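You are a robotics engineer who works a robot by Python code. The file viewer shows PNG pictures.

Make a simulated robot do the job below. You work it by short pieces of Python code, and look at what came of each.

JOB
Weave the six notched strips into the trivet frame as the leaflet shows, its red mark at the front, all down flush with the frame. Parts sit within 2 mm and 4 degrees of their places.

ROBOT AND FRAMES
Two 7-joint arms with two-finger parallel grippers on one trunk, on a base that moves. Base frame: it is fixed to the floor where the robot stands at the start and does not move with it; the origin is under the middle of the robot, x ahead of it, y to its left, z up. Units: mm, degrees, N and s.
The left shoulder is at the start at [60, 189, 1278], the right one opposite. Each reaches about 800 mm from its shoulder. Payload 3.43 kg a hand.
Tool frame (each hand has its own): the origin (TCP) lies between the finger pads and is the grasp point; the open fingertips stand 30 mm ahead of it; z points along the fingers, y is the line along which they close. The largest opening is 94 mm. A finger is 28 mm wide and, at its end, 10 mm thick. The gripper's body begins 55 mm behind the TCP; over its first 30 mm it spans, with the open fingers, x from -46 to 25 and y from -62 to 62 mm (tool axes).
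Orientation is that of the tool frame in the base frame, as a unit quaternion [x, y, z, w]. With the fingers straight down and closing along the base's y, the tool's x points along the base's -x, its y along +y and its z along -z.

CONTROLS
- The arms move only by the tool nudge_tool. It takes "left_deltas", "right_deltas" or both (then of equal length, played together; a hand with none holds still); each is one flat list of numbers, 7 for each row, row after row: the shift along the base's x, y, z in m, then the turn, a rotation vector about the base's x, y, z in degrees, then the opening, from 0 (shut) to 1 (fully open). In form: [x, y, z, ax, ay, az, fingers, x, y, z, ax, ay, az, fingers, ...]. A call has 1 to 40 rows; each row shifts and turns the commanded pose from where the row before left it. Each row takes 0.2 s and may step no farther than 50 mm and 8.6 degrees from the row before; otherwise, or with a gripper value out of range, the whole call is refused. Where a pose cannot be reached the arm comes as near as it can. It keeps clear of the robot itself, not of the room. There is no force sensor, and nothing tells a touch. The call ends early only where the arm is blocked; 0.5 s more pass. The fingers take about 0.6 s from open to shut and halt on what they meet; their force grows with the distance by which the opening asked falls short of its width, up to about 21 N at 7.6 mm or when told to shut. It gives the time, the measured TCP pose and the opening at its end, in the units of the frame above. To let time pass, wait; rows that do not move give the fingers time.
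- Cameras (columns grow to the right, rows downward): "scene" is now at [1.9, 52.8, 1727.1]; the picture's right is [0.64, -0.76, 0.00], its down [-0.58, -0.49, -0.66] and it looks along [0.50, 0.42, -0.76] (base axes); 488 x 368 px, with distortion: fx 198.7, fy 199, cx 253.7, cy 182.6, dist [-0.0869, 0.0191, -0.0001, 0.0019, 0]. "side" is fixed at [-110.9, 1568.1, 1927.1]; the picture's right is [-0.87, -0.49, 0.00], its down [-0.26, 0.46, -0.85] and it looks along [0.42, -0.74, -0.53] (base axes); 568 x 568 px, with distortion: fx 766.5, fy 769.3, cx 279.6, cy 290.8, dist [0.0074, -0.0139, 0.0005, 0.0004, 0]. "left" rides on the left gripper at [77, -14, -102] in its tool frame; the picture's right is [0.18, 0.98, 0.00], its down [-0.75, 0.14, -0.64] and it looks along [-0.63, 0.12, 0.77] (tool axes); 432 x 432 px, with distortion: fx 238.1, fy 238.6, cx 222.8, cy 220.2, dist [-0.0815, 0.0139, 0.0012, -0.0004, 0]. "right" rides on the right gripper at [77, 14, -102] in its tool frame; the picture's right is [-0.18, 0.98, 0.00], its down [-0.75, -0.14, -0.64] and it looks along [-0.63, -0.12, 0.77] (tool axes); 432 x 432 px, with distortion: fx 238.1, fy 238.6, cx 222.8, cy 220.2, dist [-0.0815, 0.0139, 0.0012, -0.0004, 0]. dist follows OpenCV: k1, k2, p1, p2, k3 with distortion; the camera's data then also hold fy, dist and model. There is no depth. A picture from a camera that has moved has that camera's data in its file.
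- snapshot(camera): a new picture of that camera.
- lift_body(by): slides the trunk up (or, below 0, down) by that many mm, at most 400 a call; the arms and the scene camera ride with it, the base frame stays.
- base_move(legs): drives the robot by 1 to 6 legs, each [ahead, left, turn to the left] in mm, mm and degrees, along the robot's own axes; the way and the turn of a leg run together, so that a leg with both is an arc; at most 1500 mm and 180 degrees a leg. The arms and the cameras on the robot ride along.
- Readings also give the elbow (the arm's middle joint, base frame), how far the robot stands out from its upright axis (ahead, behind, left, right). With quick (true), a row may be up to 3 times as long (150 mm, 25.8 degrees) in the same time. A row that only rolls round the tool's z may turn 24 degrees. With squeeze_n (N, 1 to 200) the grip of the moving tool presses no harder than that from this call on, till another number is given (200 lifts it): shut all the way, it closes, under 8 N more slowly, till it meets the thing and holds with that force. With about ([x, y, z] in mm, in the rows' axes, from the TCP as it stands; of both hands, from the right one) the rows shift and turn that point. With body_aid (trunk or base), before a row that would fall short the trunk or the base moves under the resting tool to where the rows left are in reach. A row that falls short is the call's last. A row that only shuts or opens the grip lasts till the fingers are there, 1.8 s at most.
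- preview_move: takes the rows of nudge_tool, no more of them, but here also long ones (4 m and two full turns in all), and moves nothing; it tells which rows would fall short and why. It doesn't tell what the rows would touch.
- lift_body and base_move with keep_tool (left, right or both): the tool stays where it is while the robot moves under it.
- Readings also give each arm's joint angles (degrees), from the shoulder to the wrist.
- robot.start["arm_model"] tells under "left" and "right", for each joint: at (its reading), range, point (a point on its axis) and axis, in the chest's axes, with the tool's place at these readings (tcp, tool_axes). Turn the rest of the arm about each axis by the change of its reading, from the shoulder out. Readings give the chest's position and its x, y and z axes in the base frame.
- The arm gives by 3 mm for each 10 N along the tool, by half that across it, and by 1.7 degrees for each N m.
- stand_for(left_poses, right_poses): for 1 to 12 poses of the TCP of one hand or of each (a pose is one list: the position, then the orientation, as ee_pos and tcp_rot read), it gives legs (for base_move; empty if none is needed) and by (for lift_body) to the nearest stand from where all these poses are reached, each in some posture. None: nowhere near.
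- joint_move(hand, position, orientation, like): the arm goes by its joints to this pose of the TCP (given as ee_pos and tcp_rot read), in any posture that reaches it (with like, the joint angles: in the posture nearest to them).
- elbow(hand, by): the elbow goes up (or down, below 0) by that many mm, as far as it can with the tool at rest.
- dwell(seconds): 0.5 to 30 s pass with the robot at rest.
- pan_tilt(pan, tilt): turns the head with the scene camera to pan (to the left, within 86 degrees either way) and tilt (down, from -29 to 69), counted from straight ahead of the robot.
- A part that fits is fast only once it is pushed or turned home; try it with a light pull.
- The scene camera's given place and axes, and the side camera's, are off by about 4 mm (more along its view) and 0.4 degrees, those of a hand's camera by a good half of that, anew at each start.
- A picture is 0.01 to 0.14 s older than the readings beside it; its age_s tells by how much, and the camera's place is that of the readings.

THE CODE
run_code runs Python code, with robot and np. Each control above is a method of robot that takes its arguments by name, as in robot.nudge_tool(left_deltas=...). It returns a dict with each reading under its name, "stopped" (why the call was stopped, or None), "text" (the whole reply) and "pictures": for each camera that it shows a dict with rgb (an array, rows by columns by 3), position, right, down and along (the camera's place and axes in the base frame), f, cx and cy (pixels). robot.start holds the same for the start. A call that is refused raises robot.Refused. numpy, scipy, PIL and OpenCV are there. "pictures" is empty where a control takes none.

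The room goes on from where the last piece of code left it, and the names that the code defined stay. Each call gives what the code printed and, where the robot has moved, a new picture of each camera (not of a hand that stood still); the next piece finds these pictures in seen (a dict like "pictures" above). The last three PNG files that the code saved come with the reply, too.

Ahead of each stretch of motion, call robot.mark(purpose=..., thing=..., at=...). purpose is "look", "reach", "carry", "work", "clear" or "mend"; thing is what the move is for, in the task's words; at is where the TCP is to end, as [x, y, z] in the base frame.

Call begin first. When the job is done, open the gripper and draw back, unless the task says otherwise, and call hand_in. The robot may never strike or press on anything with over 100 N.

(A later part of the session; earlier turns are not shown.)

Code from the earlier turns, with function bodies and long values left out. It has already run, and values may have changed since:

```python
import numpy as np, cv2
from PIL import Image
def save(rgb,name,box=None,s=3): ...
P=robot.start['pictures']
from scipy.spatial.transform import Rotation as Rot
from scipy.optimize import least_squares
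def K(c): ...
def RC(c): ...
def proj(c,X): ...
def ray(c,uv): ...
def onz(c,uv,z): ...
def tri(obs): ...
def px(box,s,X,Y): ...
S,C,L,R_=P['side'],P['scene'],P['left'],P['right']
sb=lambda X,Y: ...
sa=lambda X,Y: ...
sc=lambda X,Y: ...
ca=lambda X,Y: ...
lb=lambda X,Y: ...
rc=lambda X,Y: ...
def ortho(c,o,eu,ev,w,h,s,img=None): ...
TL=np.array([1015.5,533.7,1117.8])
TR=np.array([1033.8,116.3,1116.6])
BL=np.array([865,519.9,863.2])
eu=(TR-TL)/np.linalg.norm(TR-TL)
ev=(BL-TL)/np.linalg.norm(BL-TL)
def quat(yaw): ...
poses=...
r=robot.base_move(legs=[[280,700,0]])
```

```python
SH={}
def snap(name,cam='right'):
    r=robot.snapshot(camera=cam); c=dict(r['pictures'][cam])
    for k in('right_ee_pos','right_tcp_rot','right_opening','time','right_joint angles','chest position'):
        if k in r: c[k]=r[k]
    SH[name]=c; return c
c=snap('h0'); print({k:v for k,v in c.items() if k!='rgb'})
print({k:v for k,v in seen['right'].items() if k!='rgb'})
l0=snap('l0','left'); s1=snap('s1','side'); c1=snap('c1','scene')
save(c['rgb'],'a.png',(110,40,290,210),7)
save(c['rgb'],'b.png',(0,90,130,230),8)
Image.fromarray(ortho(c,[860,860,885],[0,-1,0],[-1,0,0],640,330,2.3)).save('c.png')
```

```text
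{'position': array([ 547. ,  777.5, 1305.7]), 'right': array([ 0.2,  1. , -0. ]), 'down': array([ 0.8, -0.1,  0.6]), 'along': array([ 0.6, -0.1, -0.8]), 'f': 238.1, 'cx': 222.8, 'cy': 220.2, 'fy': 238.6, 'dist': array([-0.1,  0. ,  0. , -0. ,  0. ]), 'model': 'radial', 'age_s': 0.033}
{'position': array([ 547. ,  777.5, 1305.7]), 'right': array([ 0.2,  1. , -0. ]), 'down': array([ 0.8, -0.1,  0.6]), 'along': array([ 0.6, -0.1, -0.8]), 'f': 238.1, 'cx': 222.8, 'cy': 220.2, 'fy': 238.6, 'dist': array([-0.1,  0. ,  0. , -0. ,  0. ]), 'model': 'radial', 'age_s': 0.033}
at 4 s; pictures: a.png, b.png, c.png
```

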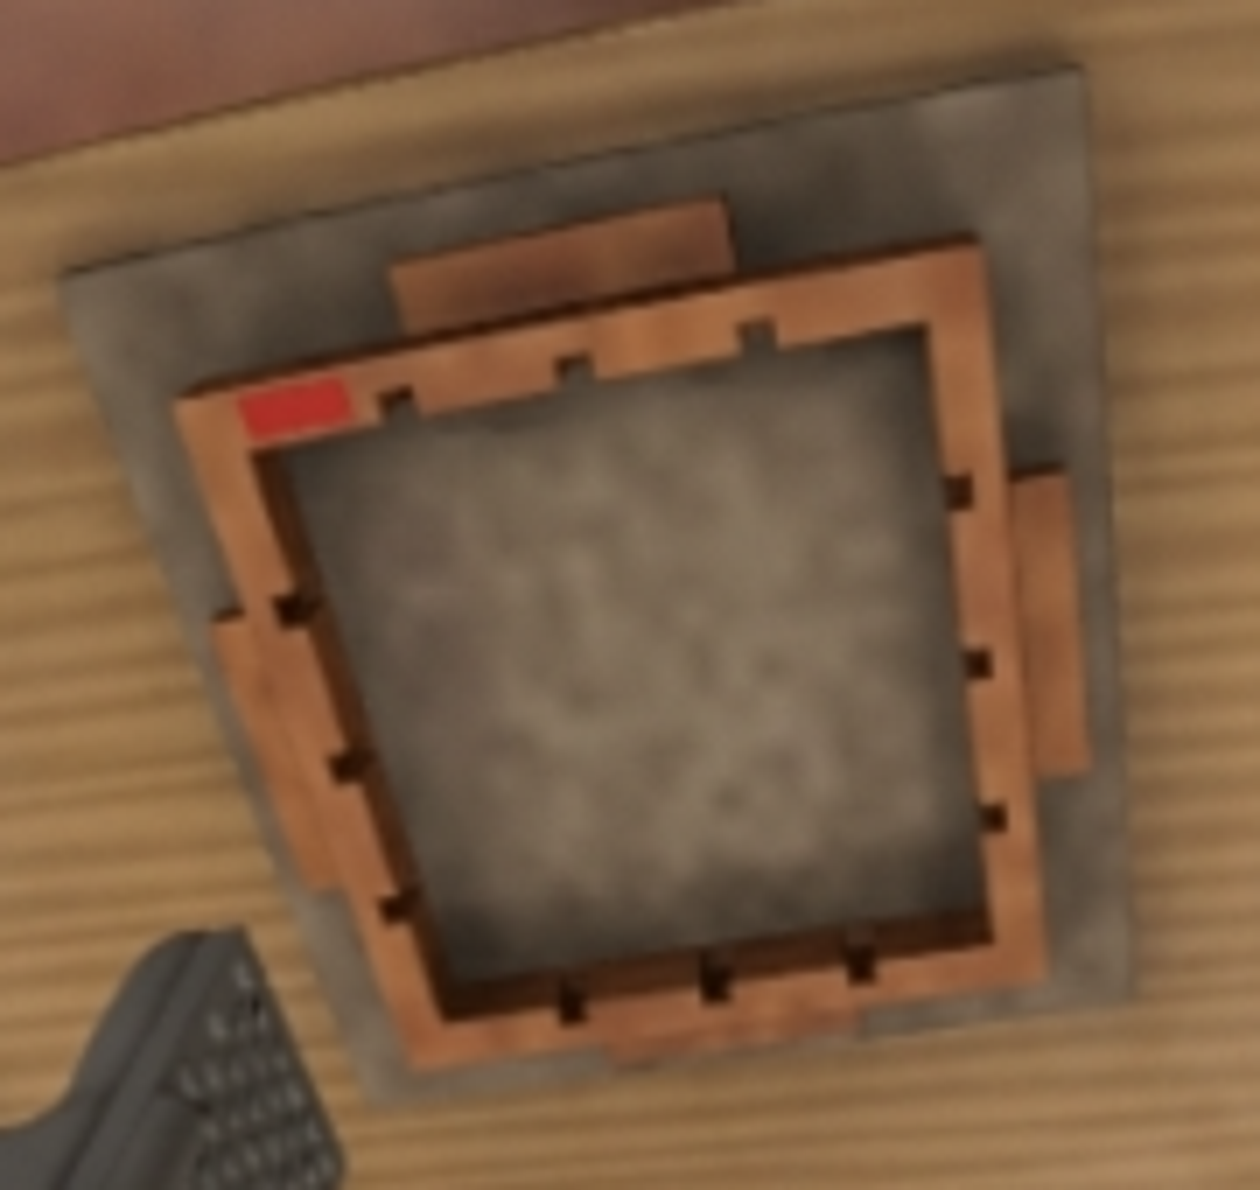

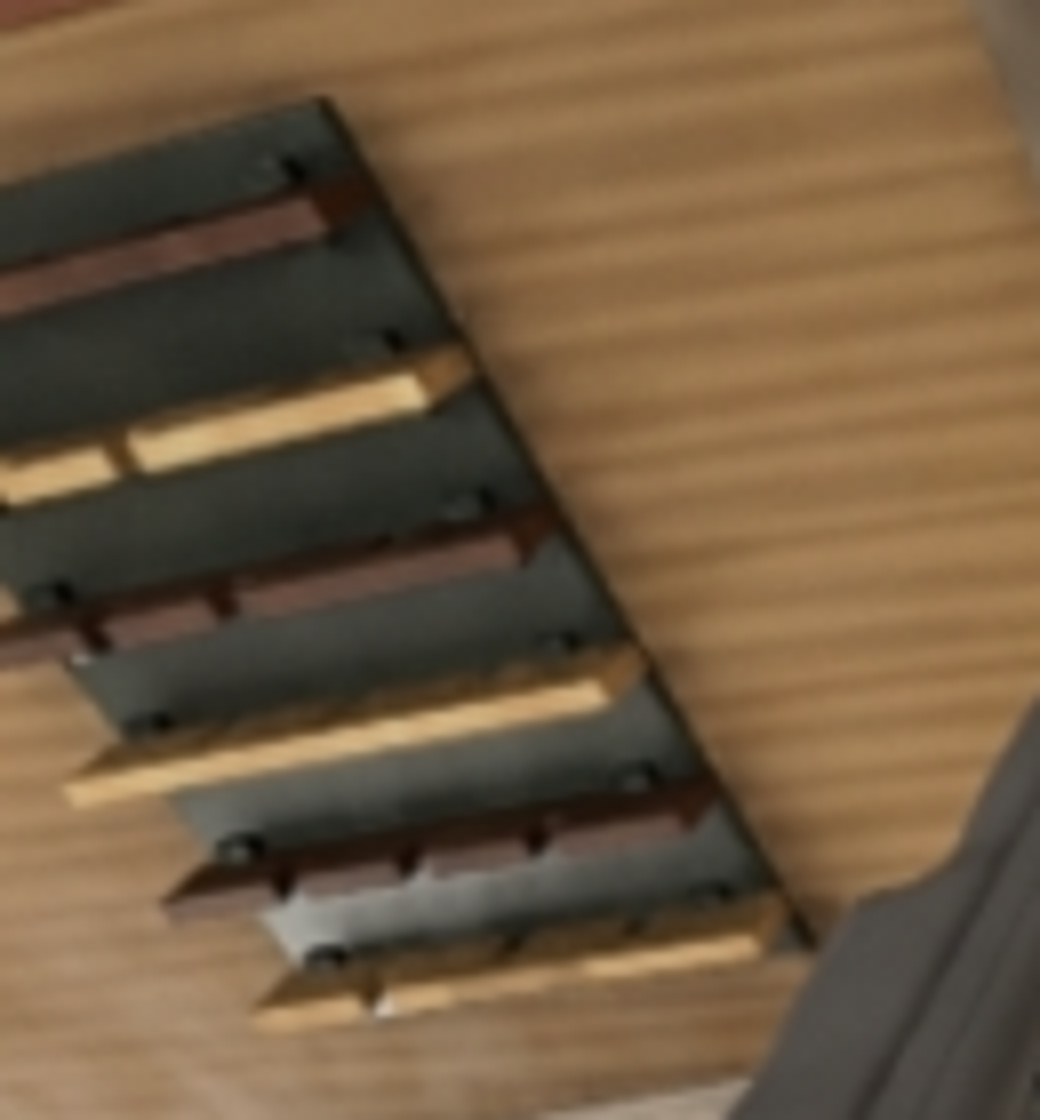

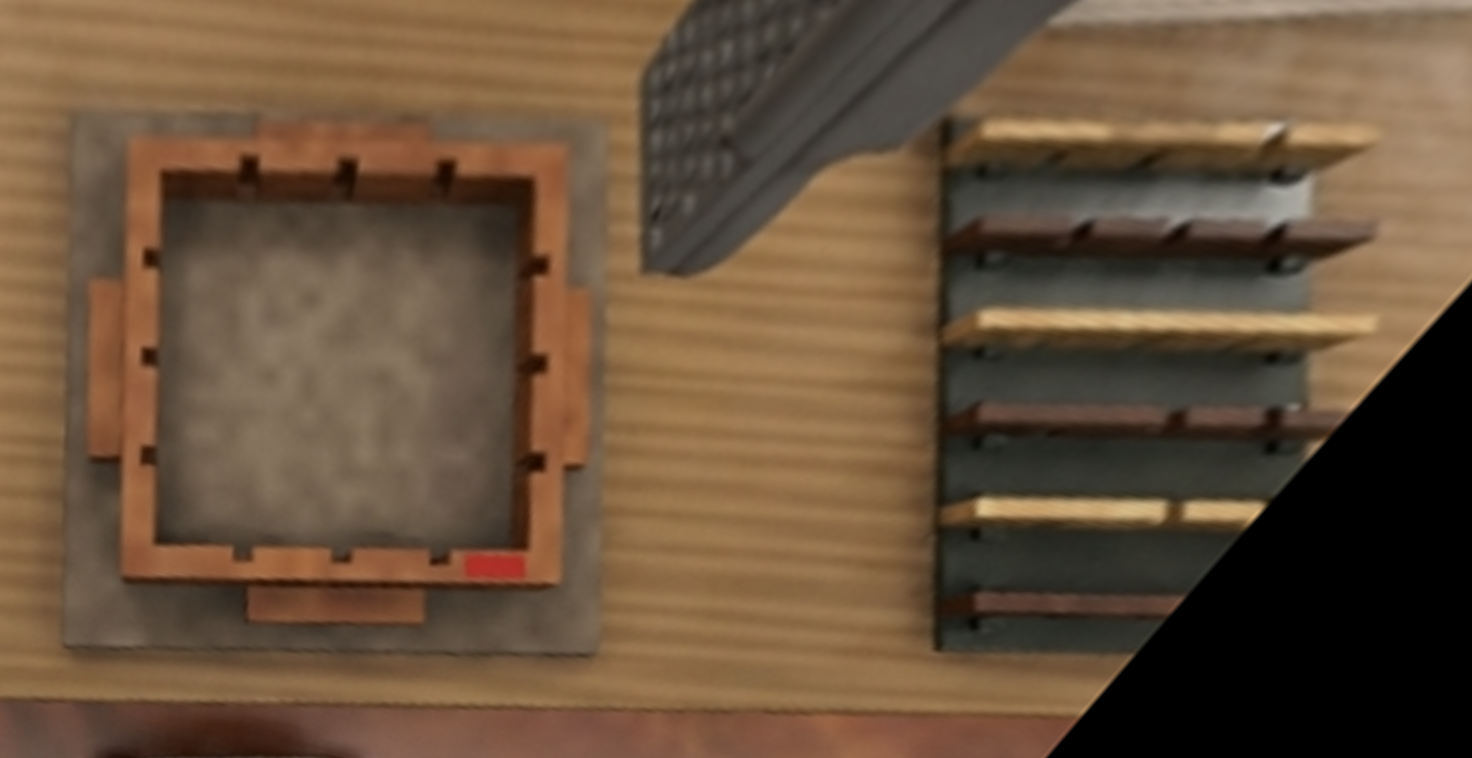

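```python
h0=SH['h0']
ha=lambda X,Y:px((110,40),7,X,Y); hb=lambda X,Y:px((0,90),8,X,Y)
for n,a,b in [('oFR',(175,402),(987,268)),('oFL',(983,247),(631,627)),('oBL',(1047,975),(168,408)),('oBR',(412,1066),(548,86)),
              ('iFR',(252,452),(927,273)),('iFL',(927,324),(622,577)),('iBL',(992,941),(229,396)),('iBR',(445,1022),(552,120)),('matFR',(60,278),(1105,305)),('matFL',(1082,68),(652,787))]:
    print(n,tri([(h0,ha(*a)),(S,sc(*b))]))
for n,a,b in [('r1L',(318,215),(668,585)),('r2L',(422,390),(552,540)),('r3L',(518,550),(445,498)),('r4L',(603,692),(338,458)),('r5L',(683,818),(232,420)),('r6L',(757,942),(128,386)),('r4R',(70,796),(620,200)),('r5R',(168,912),(522,168)),('r6R',(256,1020),(424,135))]:
    print(n,tri([(h0,hb(*a)),(S,sb(*b))]))
print(robot.snapshot(camera='right').keys())
print(r['right_ee_pos'],r['right_tcp_rot'],repr(h0['position']),h0['right'].tolist(),h0['down'].tolist(),h0['along'].tolist())
```

```text
oFR (array([605.2, 619.8, 892.4]), [array([-0.2, -0.1]), array([-0.2,  0.1])])
oFL (array([609.1, 807.1, 889.5]), [array([-0.1, -0.2]), array([-0.2, -0. ])])
oBL (array([798.1, 804.5, 889.1]), [array([0.3, 0.8]), array([0.8, 0.4])])
oBR (array([792.3, 617.4, 893.2]), [array([0.5, 0.6]), array([0.7, 0.2])])
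iFR (array([618.9, 634.7, 895.7]), [array([-0.1, -0.1]), array([-0.1,  0. ])])
iFL (array([622.7, 793. , 891.6]), [array([0.1, 0.1]), array([0.2, 0. ])])
iBL (array([784.7, 790.2, 889. ]), [array([0.4, 0.8]), array([0.8, 0.4])])
iBR (array([779.1, 631.8, 893.6]), [array([0.4, 0.5]), array([0.6, 0.2])])
matFR (array([576.4, 593.9, 868.4]), [array([-0.5, -0.2]), array([-0.4,  0.2])])
matFL (array([581.2, 835.6, 861.7]), [array([0.1, 0.1]), array([0.1, 0. ])])
r1L (array([598. , 434.8, 885.7]), [array([-0.9, -0. ]), array([-0.4,  0.5])])
r2L (array([637.9, 439.3, 891.5]), [array([-0.8, -0. ]), array([-0.4,  0.4])])
r3L (array([678. , 440.2, 893.5]), [array([-0.9, -0.1]), array([-0.6,  0.4])])
r4L (array([715.4, 444.5, 898.8]), [array([-0.6, -0.1]), array([-0.4,  0.3])])
r5L (array([749.6, 452.6, 907.2]), [array([-0.1, -0. ]), array([-0.1,  0. ])])
r6L (array([792.2, 449.4, 903.8]), [array([0.4, 0.1]), array([ 0.3, -0.1])])
r4R (array([714.8, 273.3, 896.7]), [array([-1.1,  0.5]), array([-0.3,  0.8])])
r5R (array([753.5, 275.4, 898.3]), [array([-1.1,  0.5]), array([-0.4,  0.9])])
r6R (array([789.2, 282.4, 904.5]), [array([-1. ,  0.5]), array([-0.4,  0.8])])
dict_keys(['stopped', 'text', 'taken', 'pictures'])
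[621.6, 763.7, 1203.2] [-0.002, 1.0, -0.001, -0.001] array([ 547. ,  777.5, 1305.7]) [0.1814, 0.9834, -0.0035] [0.7551, -0.137, 0.6412] [0.6301, -0.1189, -0.7673]
at 4 s; pictures: none, as the robot has not moved
```

```python
CMD={'p':np.array([623.5,763.6,1203.6]),'yaw':0.2,'o':1.0}
LOG=[]
def rows_for(wps,vmax=42.,wmax=8.0,ease=True,blend=0):
    """wps: list of (pos,yaw,opening mm or None); smooth path from the commanded pose"""
    pts=[np.r_[CMD['p'],CMD['yaw'],CMD['o']]]
    for p,y,o in wps: pts.append(np.r_[p,y,pts[-1][4] if o is None else o/94.])
    pts=np.array(pts)
    seg=np.maximum(np.linalg.norm(np.diff(pts[:,:3],axis=0),axis=1)/vmax,np.abs(np.diff(pts[:,3]))/wmax); seg=np.maximum(seg,1e-3)
    s=np.r_[0,np.cumsum(seg)]; T=s[-1]
    if ease and T>2:
        n=int(np.ceil(T+2)); w=np.minimum(1,np.minimum(np.arange(n)+.8,n-np.arange(n)-.4)/2.4)
        while w.sum()<T: n+=1; w=np.minimum(1,np.minimum(np.arange(n)+.8,n-np.arange(n)-.4)/2.4)
        t=np.r_[0,np.cumsum(w)/w.sum()*T]
    else:
        n=max(1,int(np.ceil(T))); t=np.linspace(0,T,n+1)
    Q=np.array([np.interp(t,s,pts[:,k]) for k in range(5)]).T
    d=np.diff(Q,axis=0); rows=[]
    for i in range(len(d)): rows+=[d[i,0]/1e3,d[i,1]/1e3,d[i,2]/1e3,0,0,d[i,3],float(np.clip(Q[i+1,4],0,1))]
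    return [float(x) for x in rows],Q[-1]
def play(rows,end,name,**kw):
    r=robot.nudge_tool(right_deltas=rows,**kw)
    CMD['p']=end[:3].copy();CMD['yaw']=end[3];CMD['o']=end[4]
    c=snap(name)
    for k in('right_ee_pos','right_tcp_rot','right_opening','time','right_joint angles','chest position','chest axes'): c[k]=r[k]
    c['cmd']=end.copy(); LOG.append(name)
    Rt=Rot.from_quat(r['right_tcp_rot']).as_matrix()
    print(name,'stopped',r['stopped'],'t',r['time'],'cmd',np.round(end[:4],2).tolist(),'read',r['right_ee_pos'],'open',r['right_opening'],'fromcam',np.round(tcp_of(c)[0],2).tolist(),np.round(tcp_of(c)[1],2).tolist())
    return r
Rdown=Rot.from_quat([0,1,0,0]).as_matrix()
# camera mount, from the two readings so far
Ms=[Rot.from_quat(q).as_matrix().T@RC(cc).T for cc,q in[(P['right'],robot.start['right_tcp_rot']),(h0,[-0.002,1.0,-0.001,-0.001])]]
MR=Rot.from_matrix(Ms).mean().as_matrix(); MT=np.array([77,14,-102.])
print(np.round(MR,4).tolist())
def tcp_of(c):
    Rt=RC(c).T@MR.T
    return c['position']-Rt@MT, Rot.from_matrix(Rt@Rdown.T).as_euler('zxy',degrees=True)
print(tcp_of(h0),tcp_of(P['right']))
CMD['p']=tcp_of(h0)[0]; CMD['yaw']=tcp_of(h0)[1][0]
rows,end=rows_for([([757,385,1050],-91,None)])
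print(len(rows)//7,robot.preview_move(right_deltas=rows)['text'])
```

```text
[[-0.1836, -0.753, -0.6319], [0.983, -0.1405, -0.1182], [0.0002, -0.6429, 0.7659]]
(array([ 623.7,  763.4, 1203.5]), array([ 0.1, -0.2,  0.2])) (array([ 349.1,   39.4, 1204.1]), array([-0. , -0.1,  0.1]))
14 every row is in reach
at 4 s; pictures: scene, side
```

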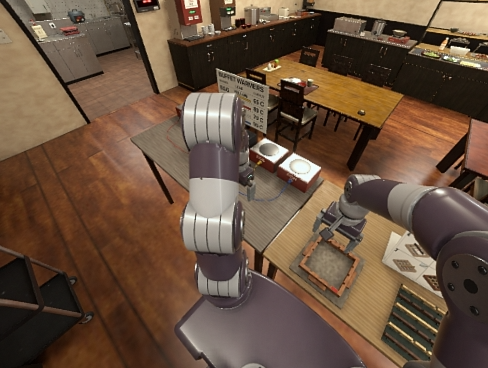

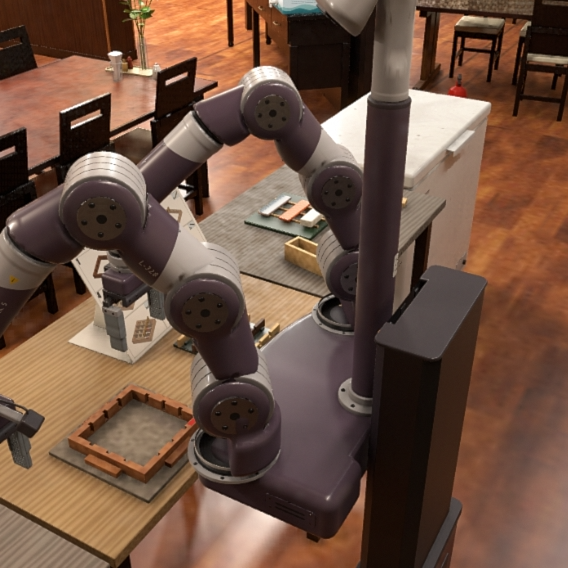

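```python
robot.mark(purpose="reach",thing="the dark strip with three notches up (step 2)",at=[757,385,1050])
r=play(rows,end,'h1'); print(r['text'])
h1=SH['h1']
save(h1['rgb'],'a.png',(0,0,432,290),3.5)
Image.fromarray(ortho(h1,[860,480,889],[0,-1,0],[-1,0,0],260,310,4)).save('b.png')
```

```text
h1 stopped None t 7.8 cmd [757.0, 385.0, 1050.0, -91.0] read [753.2, 381.2, 1050.7] open 94.0 fromcam [755.01, 381.26, 1050.28] [-91.22, 0.02, 0.03]
time: 7.8
left_ee_pos: [597.7, 1110.7, 1170.1]
left_tcp_rot: [-0.002, 1.0, -0.001, -0.001]
left_opening: 94.0
left_joint angles: [37.2, 10.4, 16.5, 113.2, 0.0, 40.0, -37.3]
left_elbow: [439.3, 990.5, 1559.2]
right_ee_pos: [753.2, 381.2, 1050.7]
right_tcp_rot: [0.714, 0.701, -0.001, -0.001]
right_opening: 94.0
right_joint angles: [20.2, 40.8, 16.8, 85.9, 0.0, 36.4, 71.1]
right_elbow: [573.7, 445.4, 1456.1]
right joints allow a turn about the tool's z of: [100.0, -240.0]
trunk travel left (down, up): [-850.0, 140.0]
robot x, y, heading: [270.1, 719.2, 0.2]
stands out: [542.0, 230.0, 451.0, 390.0]
chest position: [275.5, 721.4, 1277.6]
chest axes: [[1.0, 0.003, -0.0016], [-0.003, 1.0, 0.0], [0.0016, 0.0, 1.0]]
head pan, tilt: [40.2, 48.9]
at 8 s; pictures: scene, right, side, a.png, b.png
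```

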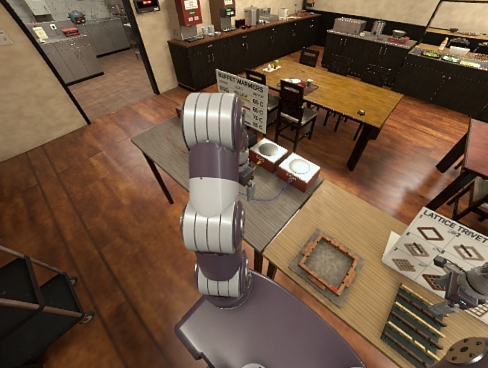

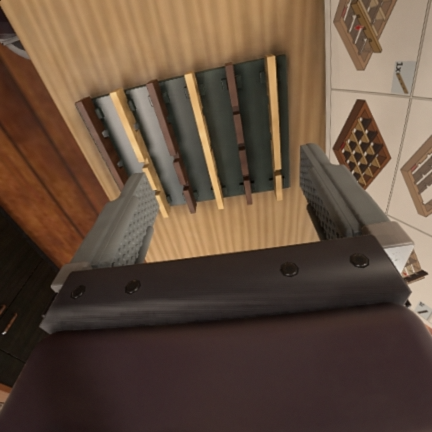

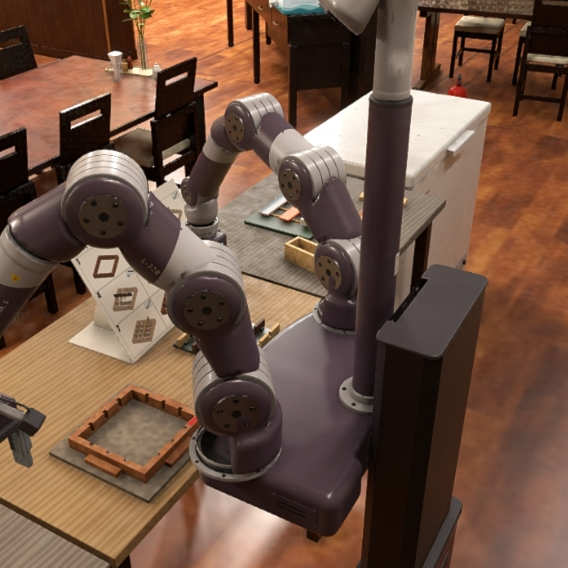

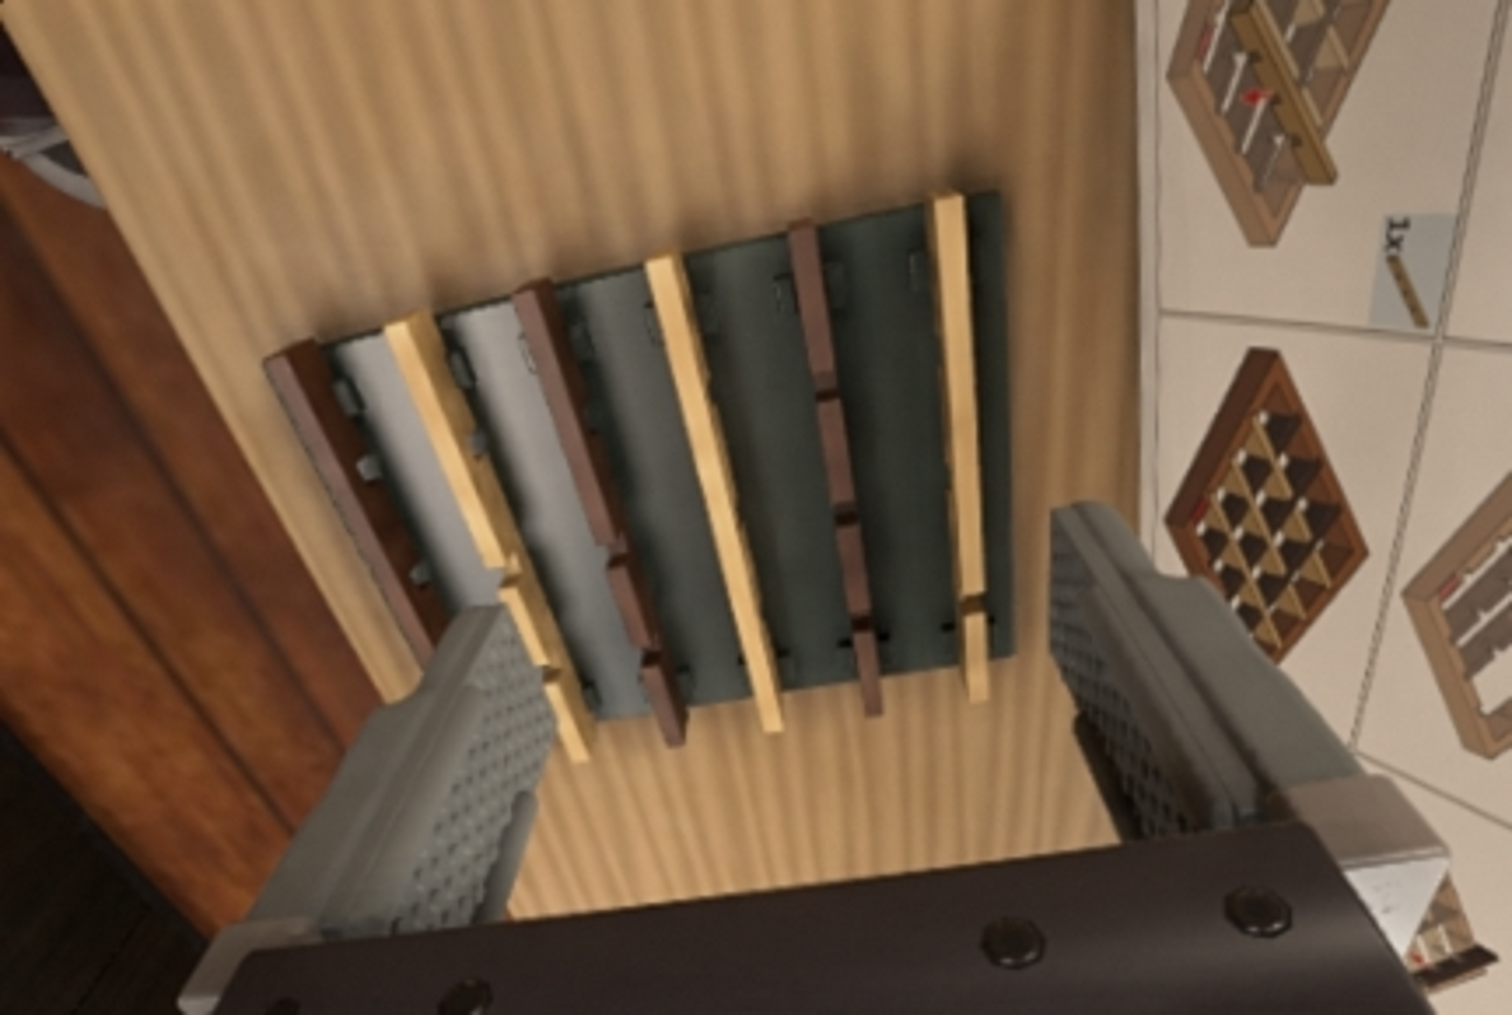

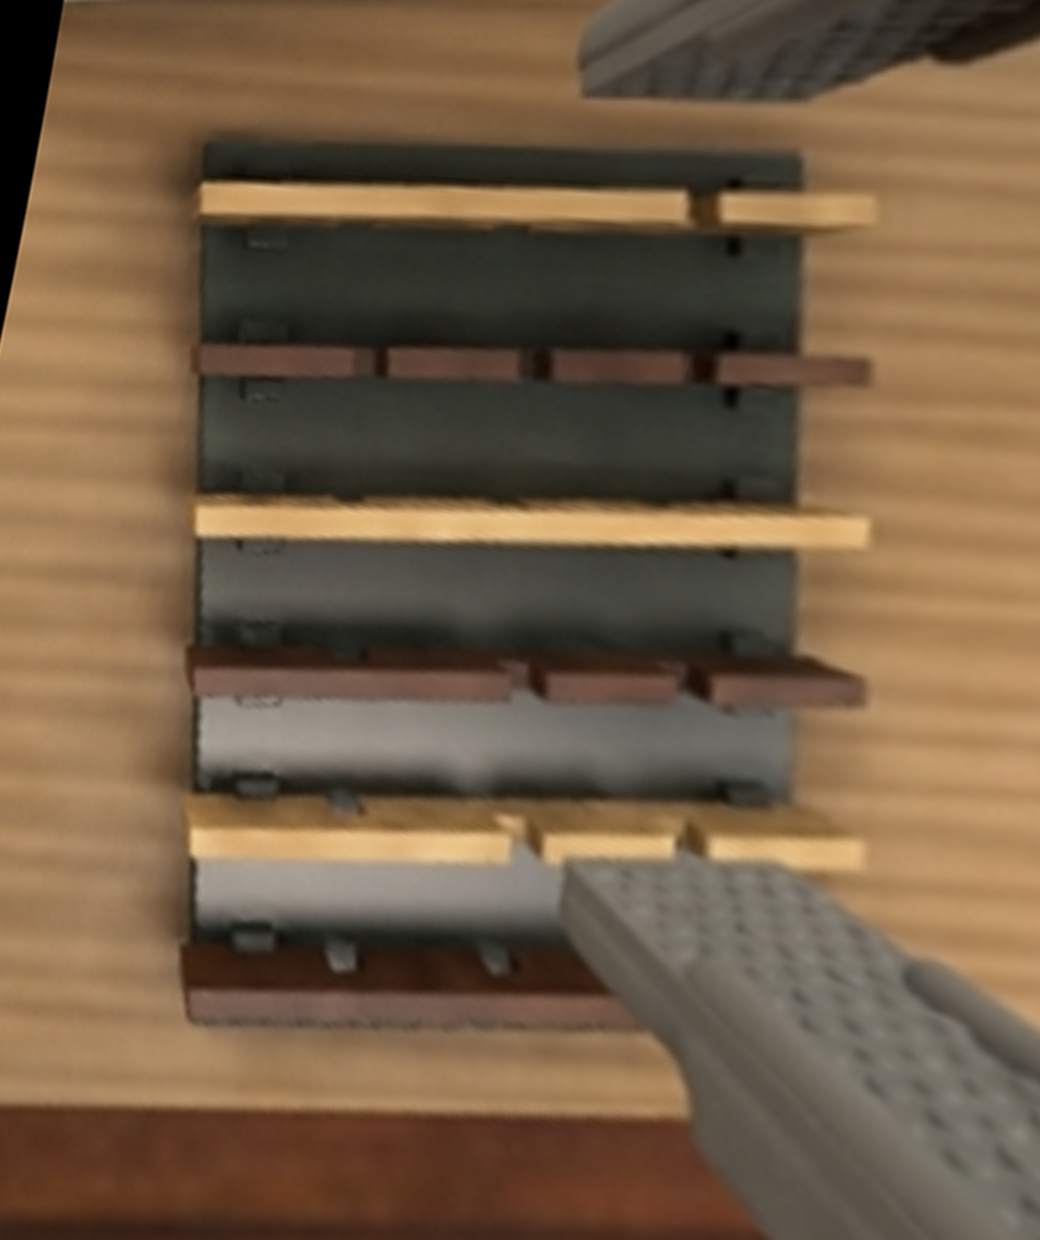

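```python
h1a=lambda X,Y:px((0,0),3.5,X,Y)
for n,a,b,d in [('r1L',(318,215),(668,585),(276,358)),('r2L',(422,390),(552,540),(396,326)),('r3L',(518,550),(445,498),(525,293)),('r4L',(603,692),(338,458),(659,260)),('r5L',(683,818),(232,420),(801,228)),('r6L',(757,942),(128,386),(947,198)),('r4R',(70,796),(620,200),(773,730)),('r5R',(168,912),(522,168),(873,715)),('r6R',(256,1020),(424,135),(979,700))]:
    print(n,tri([(h0,hb(*a)),(h1,h1a(*d))]),tri([(S,sb(*b)),(h1,h1a(*d))]))
print(tri([(h0,hb(808,938)),(h1,h1a(1000,195))]),tri([(S,sb(95,418)),(h1,h1a(1000,195))]))
TL2=TL;Image.fromarray(ortho(h1,TL,eu,ev,420,300,3.5)).save('a.png')
Image.fromarray(ortho(h0,TL,eu,ev,420,300,3.5)).save('b.png')
```

```text
r1L (array([600.4, 430.2, 876.3]), [array([0.9, 0.3]), array([-0.5,  1.2])]) (array([602.3, 429.8, 880.4]), [array([-0.9,  0.6]), array([-0.6,  2.1])])
r2L (array([642.6, 429.4, 875.9]), [array([0.8, 0.3]), array([-0.6,  1.2])]) (array([645.2, 429.5, 882.2]), [array([-0.7,  0.4]), array([-0.6,  1.7])])
r3L (array([685.1, 428.7, 875.6]), [array([0.8, 0.3]), array([-0.7,  1.2])]) (array([686.9, 428.8, 882.9]), [array([-0.9,  0.4]), array([-0.9,  2. ])])
r4L (array([726.6, 428.1, 875.7]), [array([0.9, 0.4]), array([-1. ,  1.5])]) (array([728. , 428.8, 884.1]), [array([-0.8,  0.2]), array([-0.9,  1.7])])
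r5L (array([768.4, 427.1, 873.9]), [array([1. , 0.6]), array([-1.5,  1.9])]) (array([769.3, 428.8, 884.8]), [array([-0.5,  0.1]), array([-0.8,  1.2])])
r6L (array([810.4, 427. , 876. ]), [array([0.8, 0.5]), array([-1.6,  1.6])]) (array([810.5, 428.7, 883.9]), [array([-0.2,  0. ]), array([-0.4,  0.4])])
r4R (array([723.5, 252. , 875.1]), [array([0.7, 0. ]), array([-0.3,  0.8])]) (array([725. , 258.4, 885.3]), [array([-0.6,  0.6]), array([-0.3,  1.4])])
r5R (array([765.5, 250.4, 873.8]), [array([0.6, 0. ]), array([-0.3,  0.7])]) (array([765.6, 258.1, 885.4]), [array([-0.5,  0.5]), array([-0.4,  1.3])])
r6R (array([809.1, 246.8, 871.2]), [array([0.8, 0.1]), array([-0.6,  1. ])]) (array([807.4, 257.1, 885.4]), [array([-0.6,  0.4]), array([-0.5,  1.2])])
(array([830. , 421.4, 848.1]), [array([1. , 0.8]), array([-2.3,  2.1])]) (array([829.6, 424.1, 861.1]), [array([-0.2, -0. ]), array([-0.4,  0.4])])
at 8 s; pictures: a.png, b.png
```

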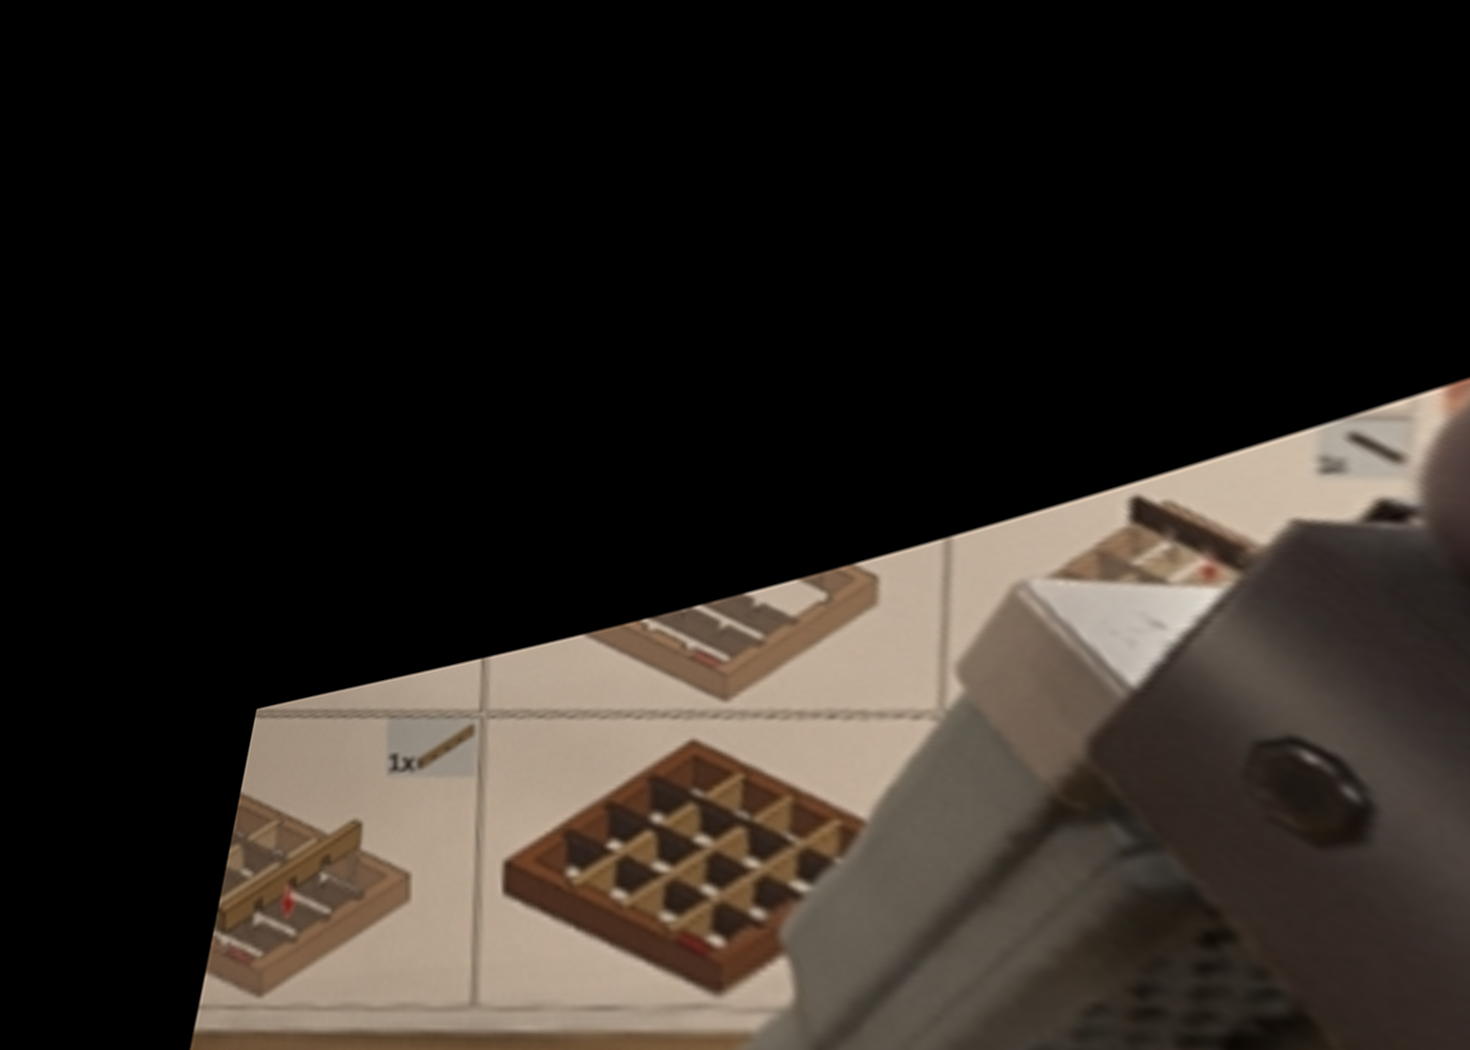

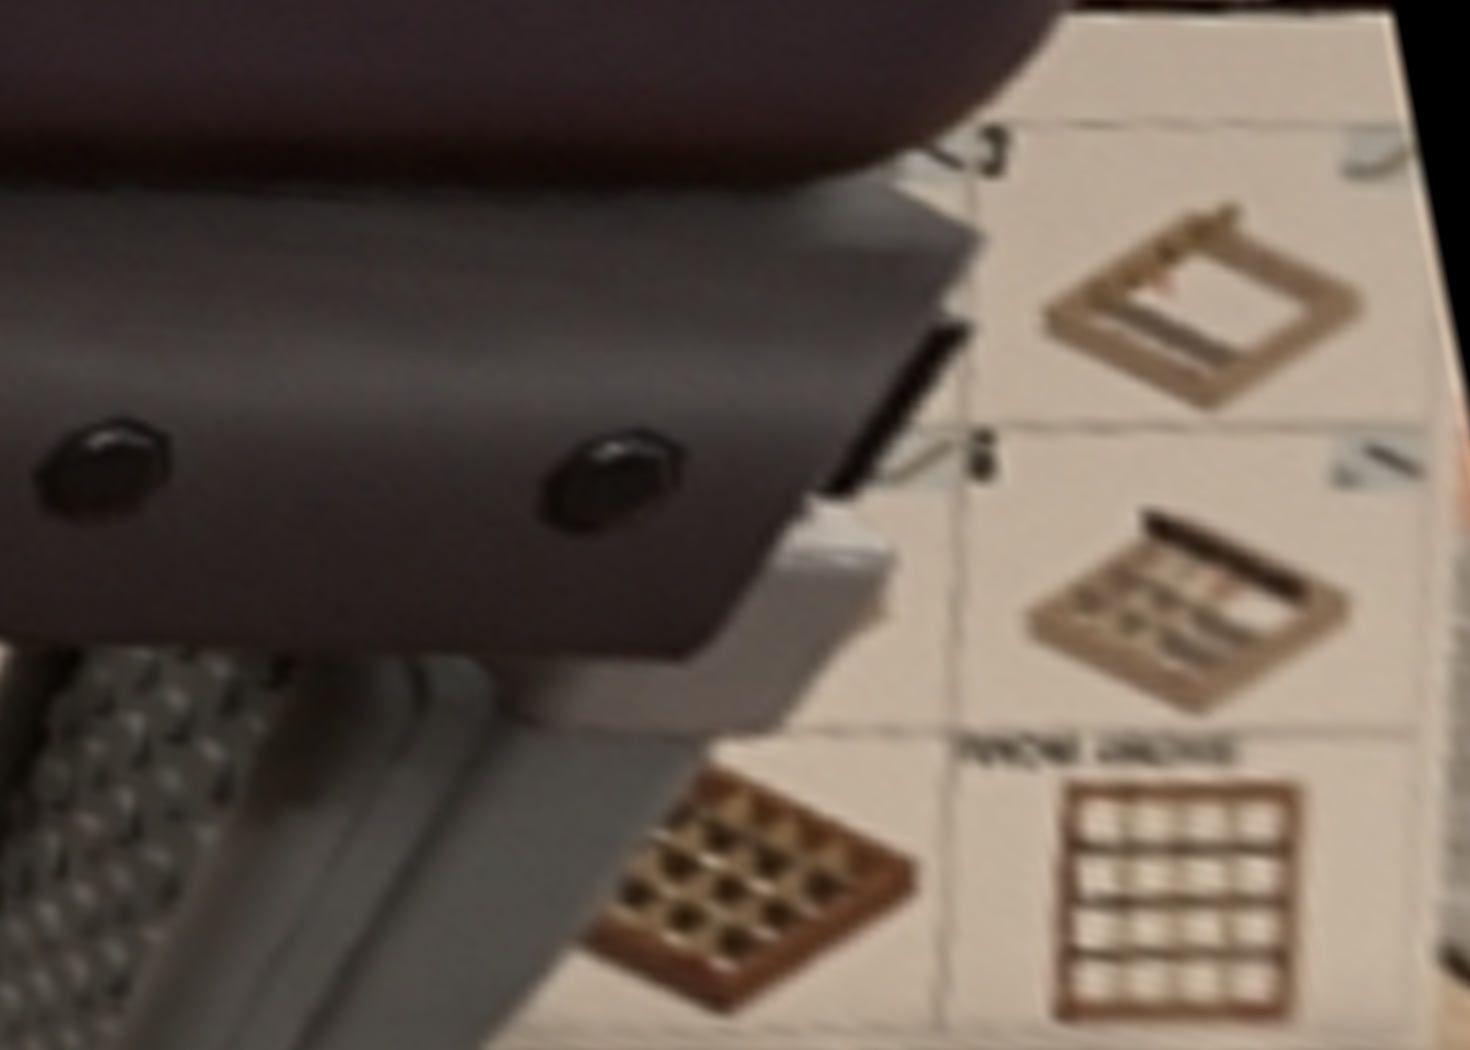

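```python
from scipy.ndimage import map_coordinates, gaussian_filter
def pj(c,Rc,pc,X):
    Y=(X-pc)@Rc.T; x=Y[:,0]/Y[:,2];y=Y[:,1]/Y[:,2];k1,k2,p1,p2,k3=c['dist'];r=x*x+y*y
    g=1+k1*r+k2*r*r
    return np.c_[c['f']*(x*g+2*p1*x*y+p2*(r+2*x*x))+c['cx'],c['fy']*(y*g+p1*(r+2*y*y)+2*p2*x*y)+c['cy']]
PAT={'D1':'uuu','D2':'duu','D3':'ddu','L1':'duu','L2':'ddu','L3':'ddd'}  # from the camera end (+x of the strip) to the far end
RACK=['D3','L1','D2','L3','D1','L2']
def strip_geo(g,pat):
    """strip frame: x along (to the camera end), z up, origin top centre. returns edges, boxes"""
    L,T,H,W,p=g['L']/2,g['T']/2,g['H'],g['W']/2,g['p']; E=[];B=[]
    cs=[p,0,-p]
    def runs(k):
        xs=[L]
        for c_,q in zip(cs,pat):
            if q==k: xs+=[c_+W,c_-W]
        xs.append(-L); return [(xs[i+1],xs[i]) for i in range(0,len(xs),2)]
    for a,b in runs('u'):
        for s in(-1,1): E.append([[a,s*T,0],[b,s*T,0]])
        for x in(a,b): E.append([[x,-T,0],[x,T,0]])
        B.append([[a,-T,-H/2],[b,T,0]])
    for a,b in runs('d'):
        for s in(-1,1): E.append([[a,s*T,-H],[b,s*T,-H]])
        B.append([[a,-T,-H],[b,T,-H/2]])
    return np.array(E,float),np.array(B,float)
def frame_geo(g):
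    O,I,Sd,W,p,H=g['O'],g['I'],g['Sd'],g['SW']/2,g['p'],g['FH']; E=[];B=[]
    e=[[[O,-O,0],[O,O,0]]]; b=[[[Sd,-O,-H],[O,O,0]]]
    ys=[-I,-p-W,-p+W,-W,W,p-W,p+W,I]
    for i in range(0,8,2):
        e.append([[I,ys[i],0],[I,ys[i+1],0]]); b.append([[I,ys[i] if i else -O,-H],[Sd,ys[i+1] if i<6 else O,0]])
    for y in(-p,0,p):
        e+=[[[I,y-W,0],[Sd,y-W,0]],[[I,y+W,0],[Sd,y+W,0]],[[Sd,y-W,0],[Sd,y+W,0]]]
    e=np.array(e,float);b=np.array(b,float)
    for k in range(4):
        c_,s_=[1,0,-1,0][k],[0,1,0,-1][k]; Rz=np.array([[c_,-s_,0],[s_,c_,0],[0,0,1.]])
        E.append(e@Rz.T); B.append(np.sort(b@Rz.T,axis=1))
    return np.concatenate(E),np.concatenate(B)
def pose(v): return Rot.from_euler('ZYX',v[3:6],degrees=True).as_matrix(),np.array(v[:3],float)
def hit(pc,X,R,t,B,eps=.15):
    o=(pc-t)@R; d=(X-t)@R-o; d=np.where(np.abs(d)<1e-9,1e-9,d); h=np.zeros(len(X),bool)
    for lo,hi in B:
        a=(lo+eps-o)/d;b=(hi-eps-o)/d
        t0=np.minimum(a,b).max(1);t1=np.maximum(a,b).min(1); h|=(t0<t1)&(t0<1)&(t1>0)
    return h
def fingers(o):
    B=[]
    for s in(-1,1):
        for bx in([[-16,o/2-1.2,-5],[16,o/2+12,32]],[[-17,o/2-2,-60],[17,o/2+22,2]],[[-16,o/2,-5],[16,o/2+16,14]],[[-22,o/2-4,-60],[22,o/2+26,-25]]):
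            B.append(np.sort(np.array(bx)*[1,s,1],axis=0))
    return np.array(B)
def campose(c,mount,dp=np.zeros(6)):
    """true camera from the reported one: mount error (camera axes) and a per-picture error (base axes)"""
    if '_R' not in c: c['_R']=RC(c)
    R0=c['_R']; Rc=Rot.from_rotvec(mount[3:],degrees=True).as_matrix().T@R0; pc=c['position']+mount[:3]@R0
    return Rc@Rot.from_rotvec(dp[3:],degrees=True).as_matrix().T,pc+dp[:3]
def toolpose(c):
    Rt=RC(c).T@MR.T; return Rt,c['position']-Rt@MT
def measure(c,uv,n,rad):
    if '_im' not in c: c['_im']=gaussian_filter(np.asarray(c['rgb']).astype(float),(.5,.5,0))
    im=c['_im']; s=np.arange(-rad-.5,rad+.51,.25); tt=np.c_[-n[:,1],n[:,0]]; prof=0
    for k in(-.7,0,.7):
        q=uv[:,None]+s[None,:,None]*n[:,None]+k*tt[:,None]
        prof=prof+np.stack([map_coordinates(im[...,ch],[q[...,1],q[...,0]],order=3 if 0 else 1,mode='nearest') for ch in range(3)],-1)/3
    g=np.linalg.norm(prof[:,4:]-prof[:,:-4],axis=-1); sg=s[2:-2]
    pk=np.zeros_like(g,bool); pk[:,1:-1]=(g[:,1:-1]>=g[:,:-2])&(g[:,1:-1]>g[:,2:])
    sc_=np.where(pk,g*np.exp(-.5*(sg/(rad*.6))**2),0); i=np.clip(sc_.argmax(1),1,g.shape[1]-2); a=np.arange(len(i))
    y0,y1,y2=g[a,i-1],g[a,i],g[a,i+1]; off=sg[i]+.25*np.clip((y0-y2)/(2*(y0-2*y1+y2)-1e-9),-1,1)
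    return off,np.where(sc_.max(1)>0,y1,0)
def correspond(c,Rc,pc,objs,rad,hand=True,use=None,step=1.6):
    """objs: {name:(R,t,E,B)} -> list of (name, edge idx, frac, uv, normal, weight)"""
    out={}
    for nm,(R,t,E,B) in objs.items():
        if use is not None and nm not in use: continue
        Ew=E@R.T+t; idx=[];fr=[]
        dist=np.linalg.norm(Ew.mean(1)-pc,axis=1); ln=np.linalg.norm(pj(c,Rc,pc,Ew[:,0])-pj(c,Rc,pc,Ew[:,1]),axis=1)
        for i,l in enumerate(np.minimum(ln,400)):
            if l<2.5: continue
            m=min(1.8/l,.5); k=int(min(30,max(1,(l-3.6)/step+1)))
            f=np.linspace(m,1-m,k) if k>1 else [.5]; idx+=[i]*k; fr+=list(f)
        if not idx: continue
        idx=np.array(idx);fr=np.array(fr); X=Ew[idx,0]+(Ew[idx,1]-Ew[idx,0])*fr[:,None]; D=Ew[idx,1]-Ew[idx,0]; D/=np.linalg.norm(D,axis=1)[:,None]
        uv=pj(c,Rc,pc,X); tg=pj(c,Rc,pc,X+D*.2)-uv; tg/=np.linalg.norm(tg,axis=1)[:,None]; n=np.c_[-tg[:,1],tg[:,0]]
        hh,ww=np.asarray(c['rgb']).shape[:2]; Y=(X-pc)@Rc.T
        ok=(uv[:,0]>3)&(uv[:,0]<ww-4)&(uv[:,1]>3)&(uv[:,1]<hh-4)&(Y[:,2]>10)&(np.hypot(Y[:,0],Y[:,1])<1.6*Y[:,2])
        for n2,(R2,t2,E2,B2) in objs.items(): ok&=~hit(pc,X,R2,t2,B2)
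        if hand:
            Rt,pt=toolpose(c); ok&=~hit(pc,X,Rt,pt,fingers(c.get('right_opening',94.)),0); ok&=uv[:,1]<268-(uv[:,0]-60)*.115
        if not ok.any(): continue
        off,st=measure(c,uv[ok],n[ok],rad); w=np.clip((st-5)/20,0,1); k=w>0
        out[nm]=(idx[ok][k],fr[ok][k],(uv[ok]+off[:,None]*n[ok])[k],n[ok][k],w[k])
    return out
def resid(c,Rc,pc,objs,cor):
    rr=[]
    for nm,(idx,fr,uv,n,w) in cor.items():
        R,t,E,B=objs[nm]; X=(E[idx,0]+(E[idx,1]-E[idx,0])*fr[:,None])@R.T+t
        rr.append(((pj(c,Rc,pc,X)-uv)*n).sum(1)*w)
    return np.concatenate(rr) if rr else np.zeros(0)
def overlay(c,Rc,pc,objs,name,box,s,cor=None):
    im=np.array(Image.fromarray(np.asarray(c['rgb'])).crop(box).resize((int((box[2]-box[0])*s),int((box[3]-box[1])*s)),Image.BICUBIC))
    for nm,(R,t,E,B) in objs.items():
        for a,b in E@R.T+t:
            k=max(2,int(np.linalg.norm(b-a)/.8)); X=a+(b-a)*np.linspace(0,1,k)[:,None]; Y=(X-pc)@Rc.T; ok=(Y[:,2]>10)&(np.hypot(Y[:,0],Y[:,1])<1.6*Y[:,2])
            for n2,(R2,t2,E2,B2) in objs.items(): ok&=~hit(pc,X,R2,t2,B2)
            for u in (pj(c,Rc,pc,X[ok])+.5-box[:2])*s-.5:
                if 0<=u[0]<im.shape[1]-1 and 0<=u[1]<im.shape[0]-1: im[int(u[1]):int(u[1])+2,int(u[0]):int(u[0])+2]=(0,255,255) if nm=='F' else (0,255,0)
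    Image.fromarray(im).save(name)
def fit(V,free,prior,scene,pics,rads=(3,2,1.5,1.5),verbose=True):
    """V: dict of arrays; free: {key:[idx]}; prior: {key:(mean,sd)}; scene(V,pic)->(Rc,pc,objs,use,hand)"""
    keys=[(k,i) for k,ii in free.items() for i in ii]
    def put(x):
        for (k,i),v in zip(keys,x): V[k][i]=v
    x=np.array([V[k][i] for k,i in keys],float)
    for rad in rads:
        cors={}
        for p_ in pics:
            Rc,pc,objs,use,hand=scene(V,p_); cors[p_]=correspond(SH[p_],Rc,pc,objs,rad,hand,use)
        def f(x):
            put(x); rr=[]
            for p_ in pics:
                Rc,pc,objs,use,hand=scene(V,p_); e=resid(SH[p_],Rc,pc,objs,cors[p_])
                sc_=.25*rad; rr.append(np.sign(e)*np.sqrt(np.log1p((e/sc_)**2))*sc_/.5)
            for k,(m,sd) in prior.items(): rr.append((V[k]-m)/sd)
            return np.concatenate(rr)
        sol=least_squares(f,x,method='lm',max_nfev=12*(len(x)+1),x_scale=1.,diff_step=None); x=sol.x; put(x)
    if verbose:
        for p_ in pics:
            Rc,pc,objs,use,hand=scene(V,p_); e=resid(SH[p_],Rc,pc,objs,cors[p_]); print(p_,len(e),'med|e| %.2f rms %.2f'%(np.median(np.abs(e)),e.std()))
    try: sd=np.sqrt(np.diag(np.linalg.inv(sol.jac.T@sol.jac)))
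    except Exception: sd=np.zeros(len(x))
    return {k:sd[[j for j,(kk,i) in enumerate(keys) if kk==k]] for k in free}
GN=['L','T','H','W','p','O','I','Sd','SW','FH']
V={'g':np.array([173.,7.7,24,8.5,42.5,95,81,87,8.5,28]),'F':np.array([703,710.,885,-1,0,0]),'mount':np.zeros(6)}
for i,nm in enumerate(RACK): V[nm]=np.array([600+41.9*i,342.5-.4*i,882,89,0,0])
SH['s0']=dict(S); SH['h0']['right_opening']=94.
for p_ in('h0','h1','s0'): V['d'+p_]=np.zeros(6)
def scene0(V,p_):
    g=dict(zip(GN,V['g'])); c=SH[p_]; hand=p_[0]!='s'
    Rc,pc=campose(c,V['mount'] if hand else np.zeros(6),V['d'+p_])
    objs={'F':(*pose(V['F']),*frame_geo(g))}
    for nm in RACK: objs[nm]=(*pose(V[nm]),*strip_geo(g,PAT[nm]))
    return Rc,pc,objs,None,hand
for p_,nm,bx,s in(('h0','a.png',(0,40,290,230),5),('h1','b.png',(60,40,310,230),5),('s0','c.png',(50,290,320,500),5)):
    Rc,pc,objs,_,_=scene0(V,p_); overlay(SH[p_],Rc,pc,objs,nm,bx,s)
```

```text
at 8 s; pictures: a.png, b.png, c.png
```

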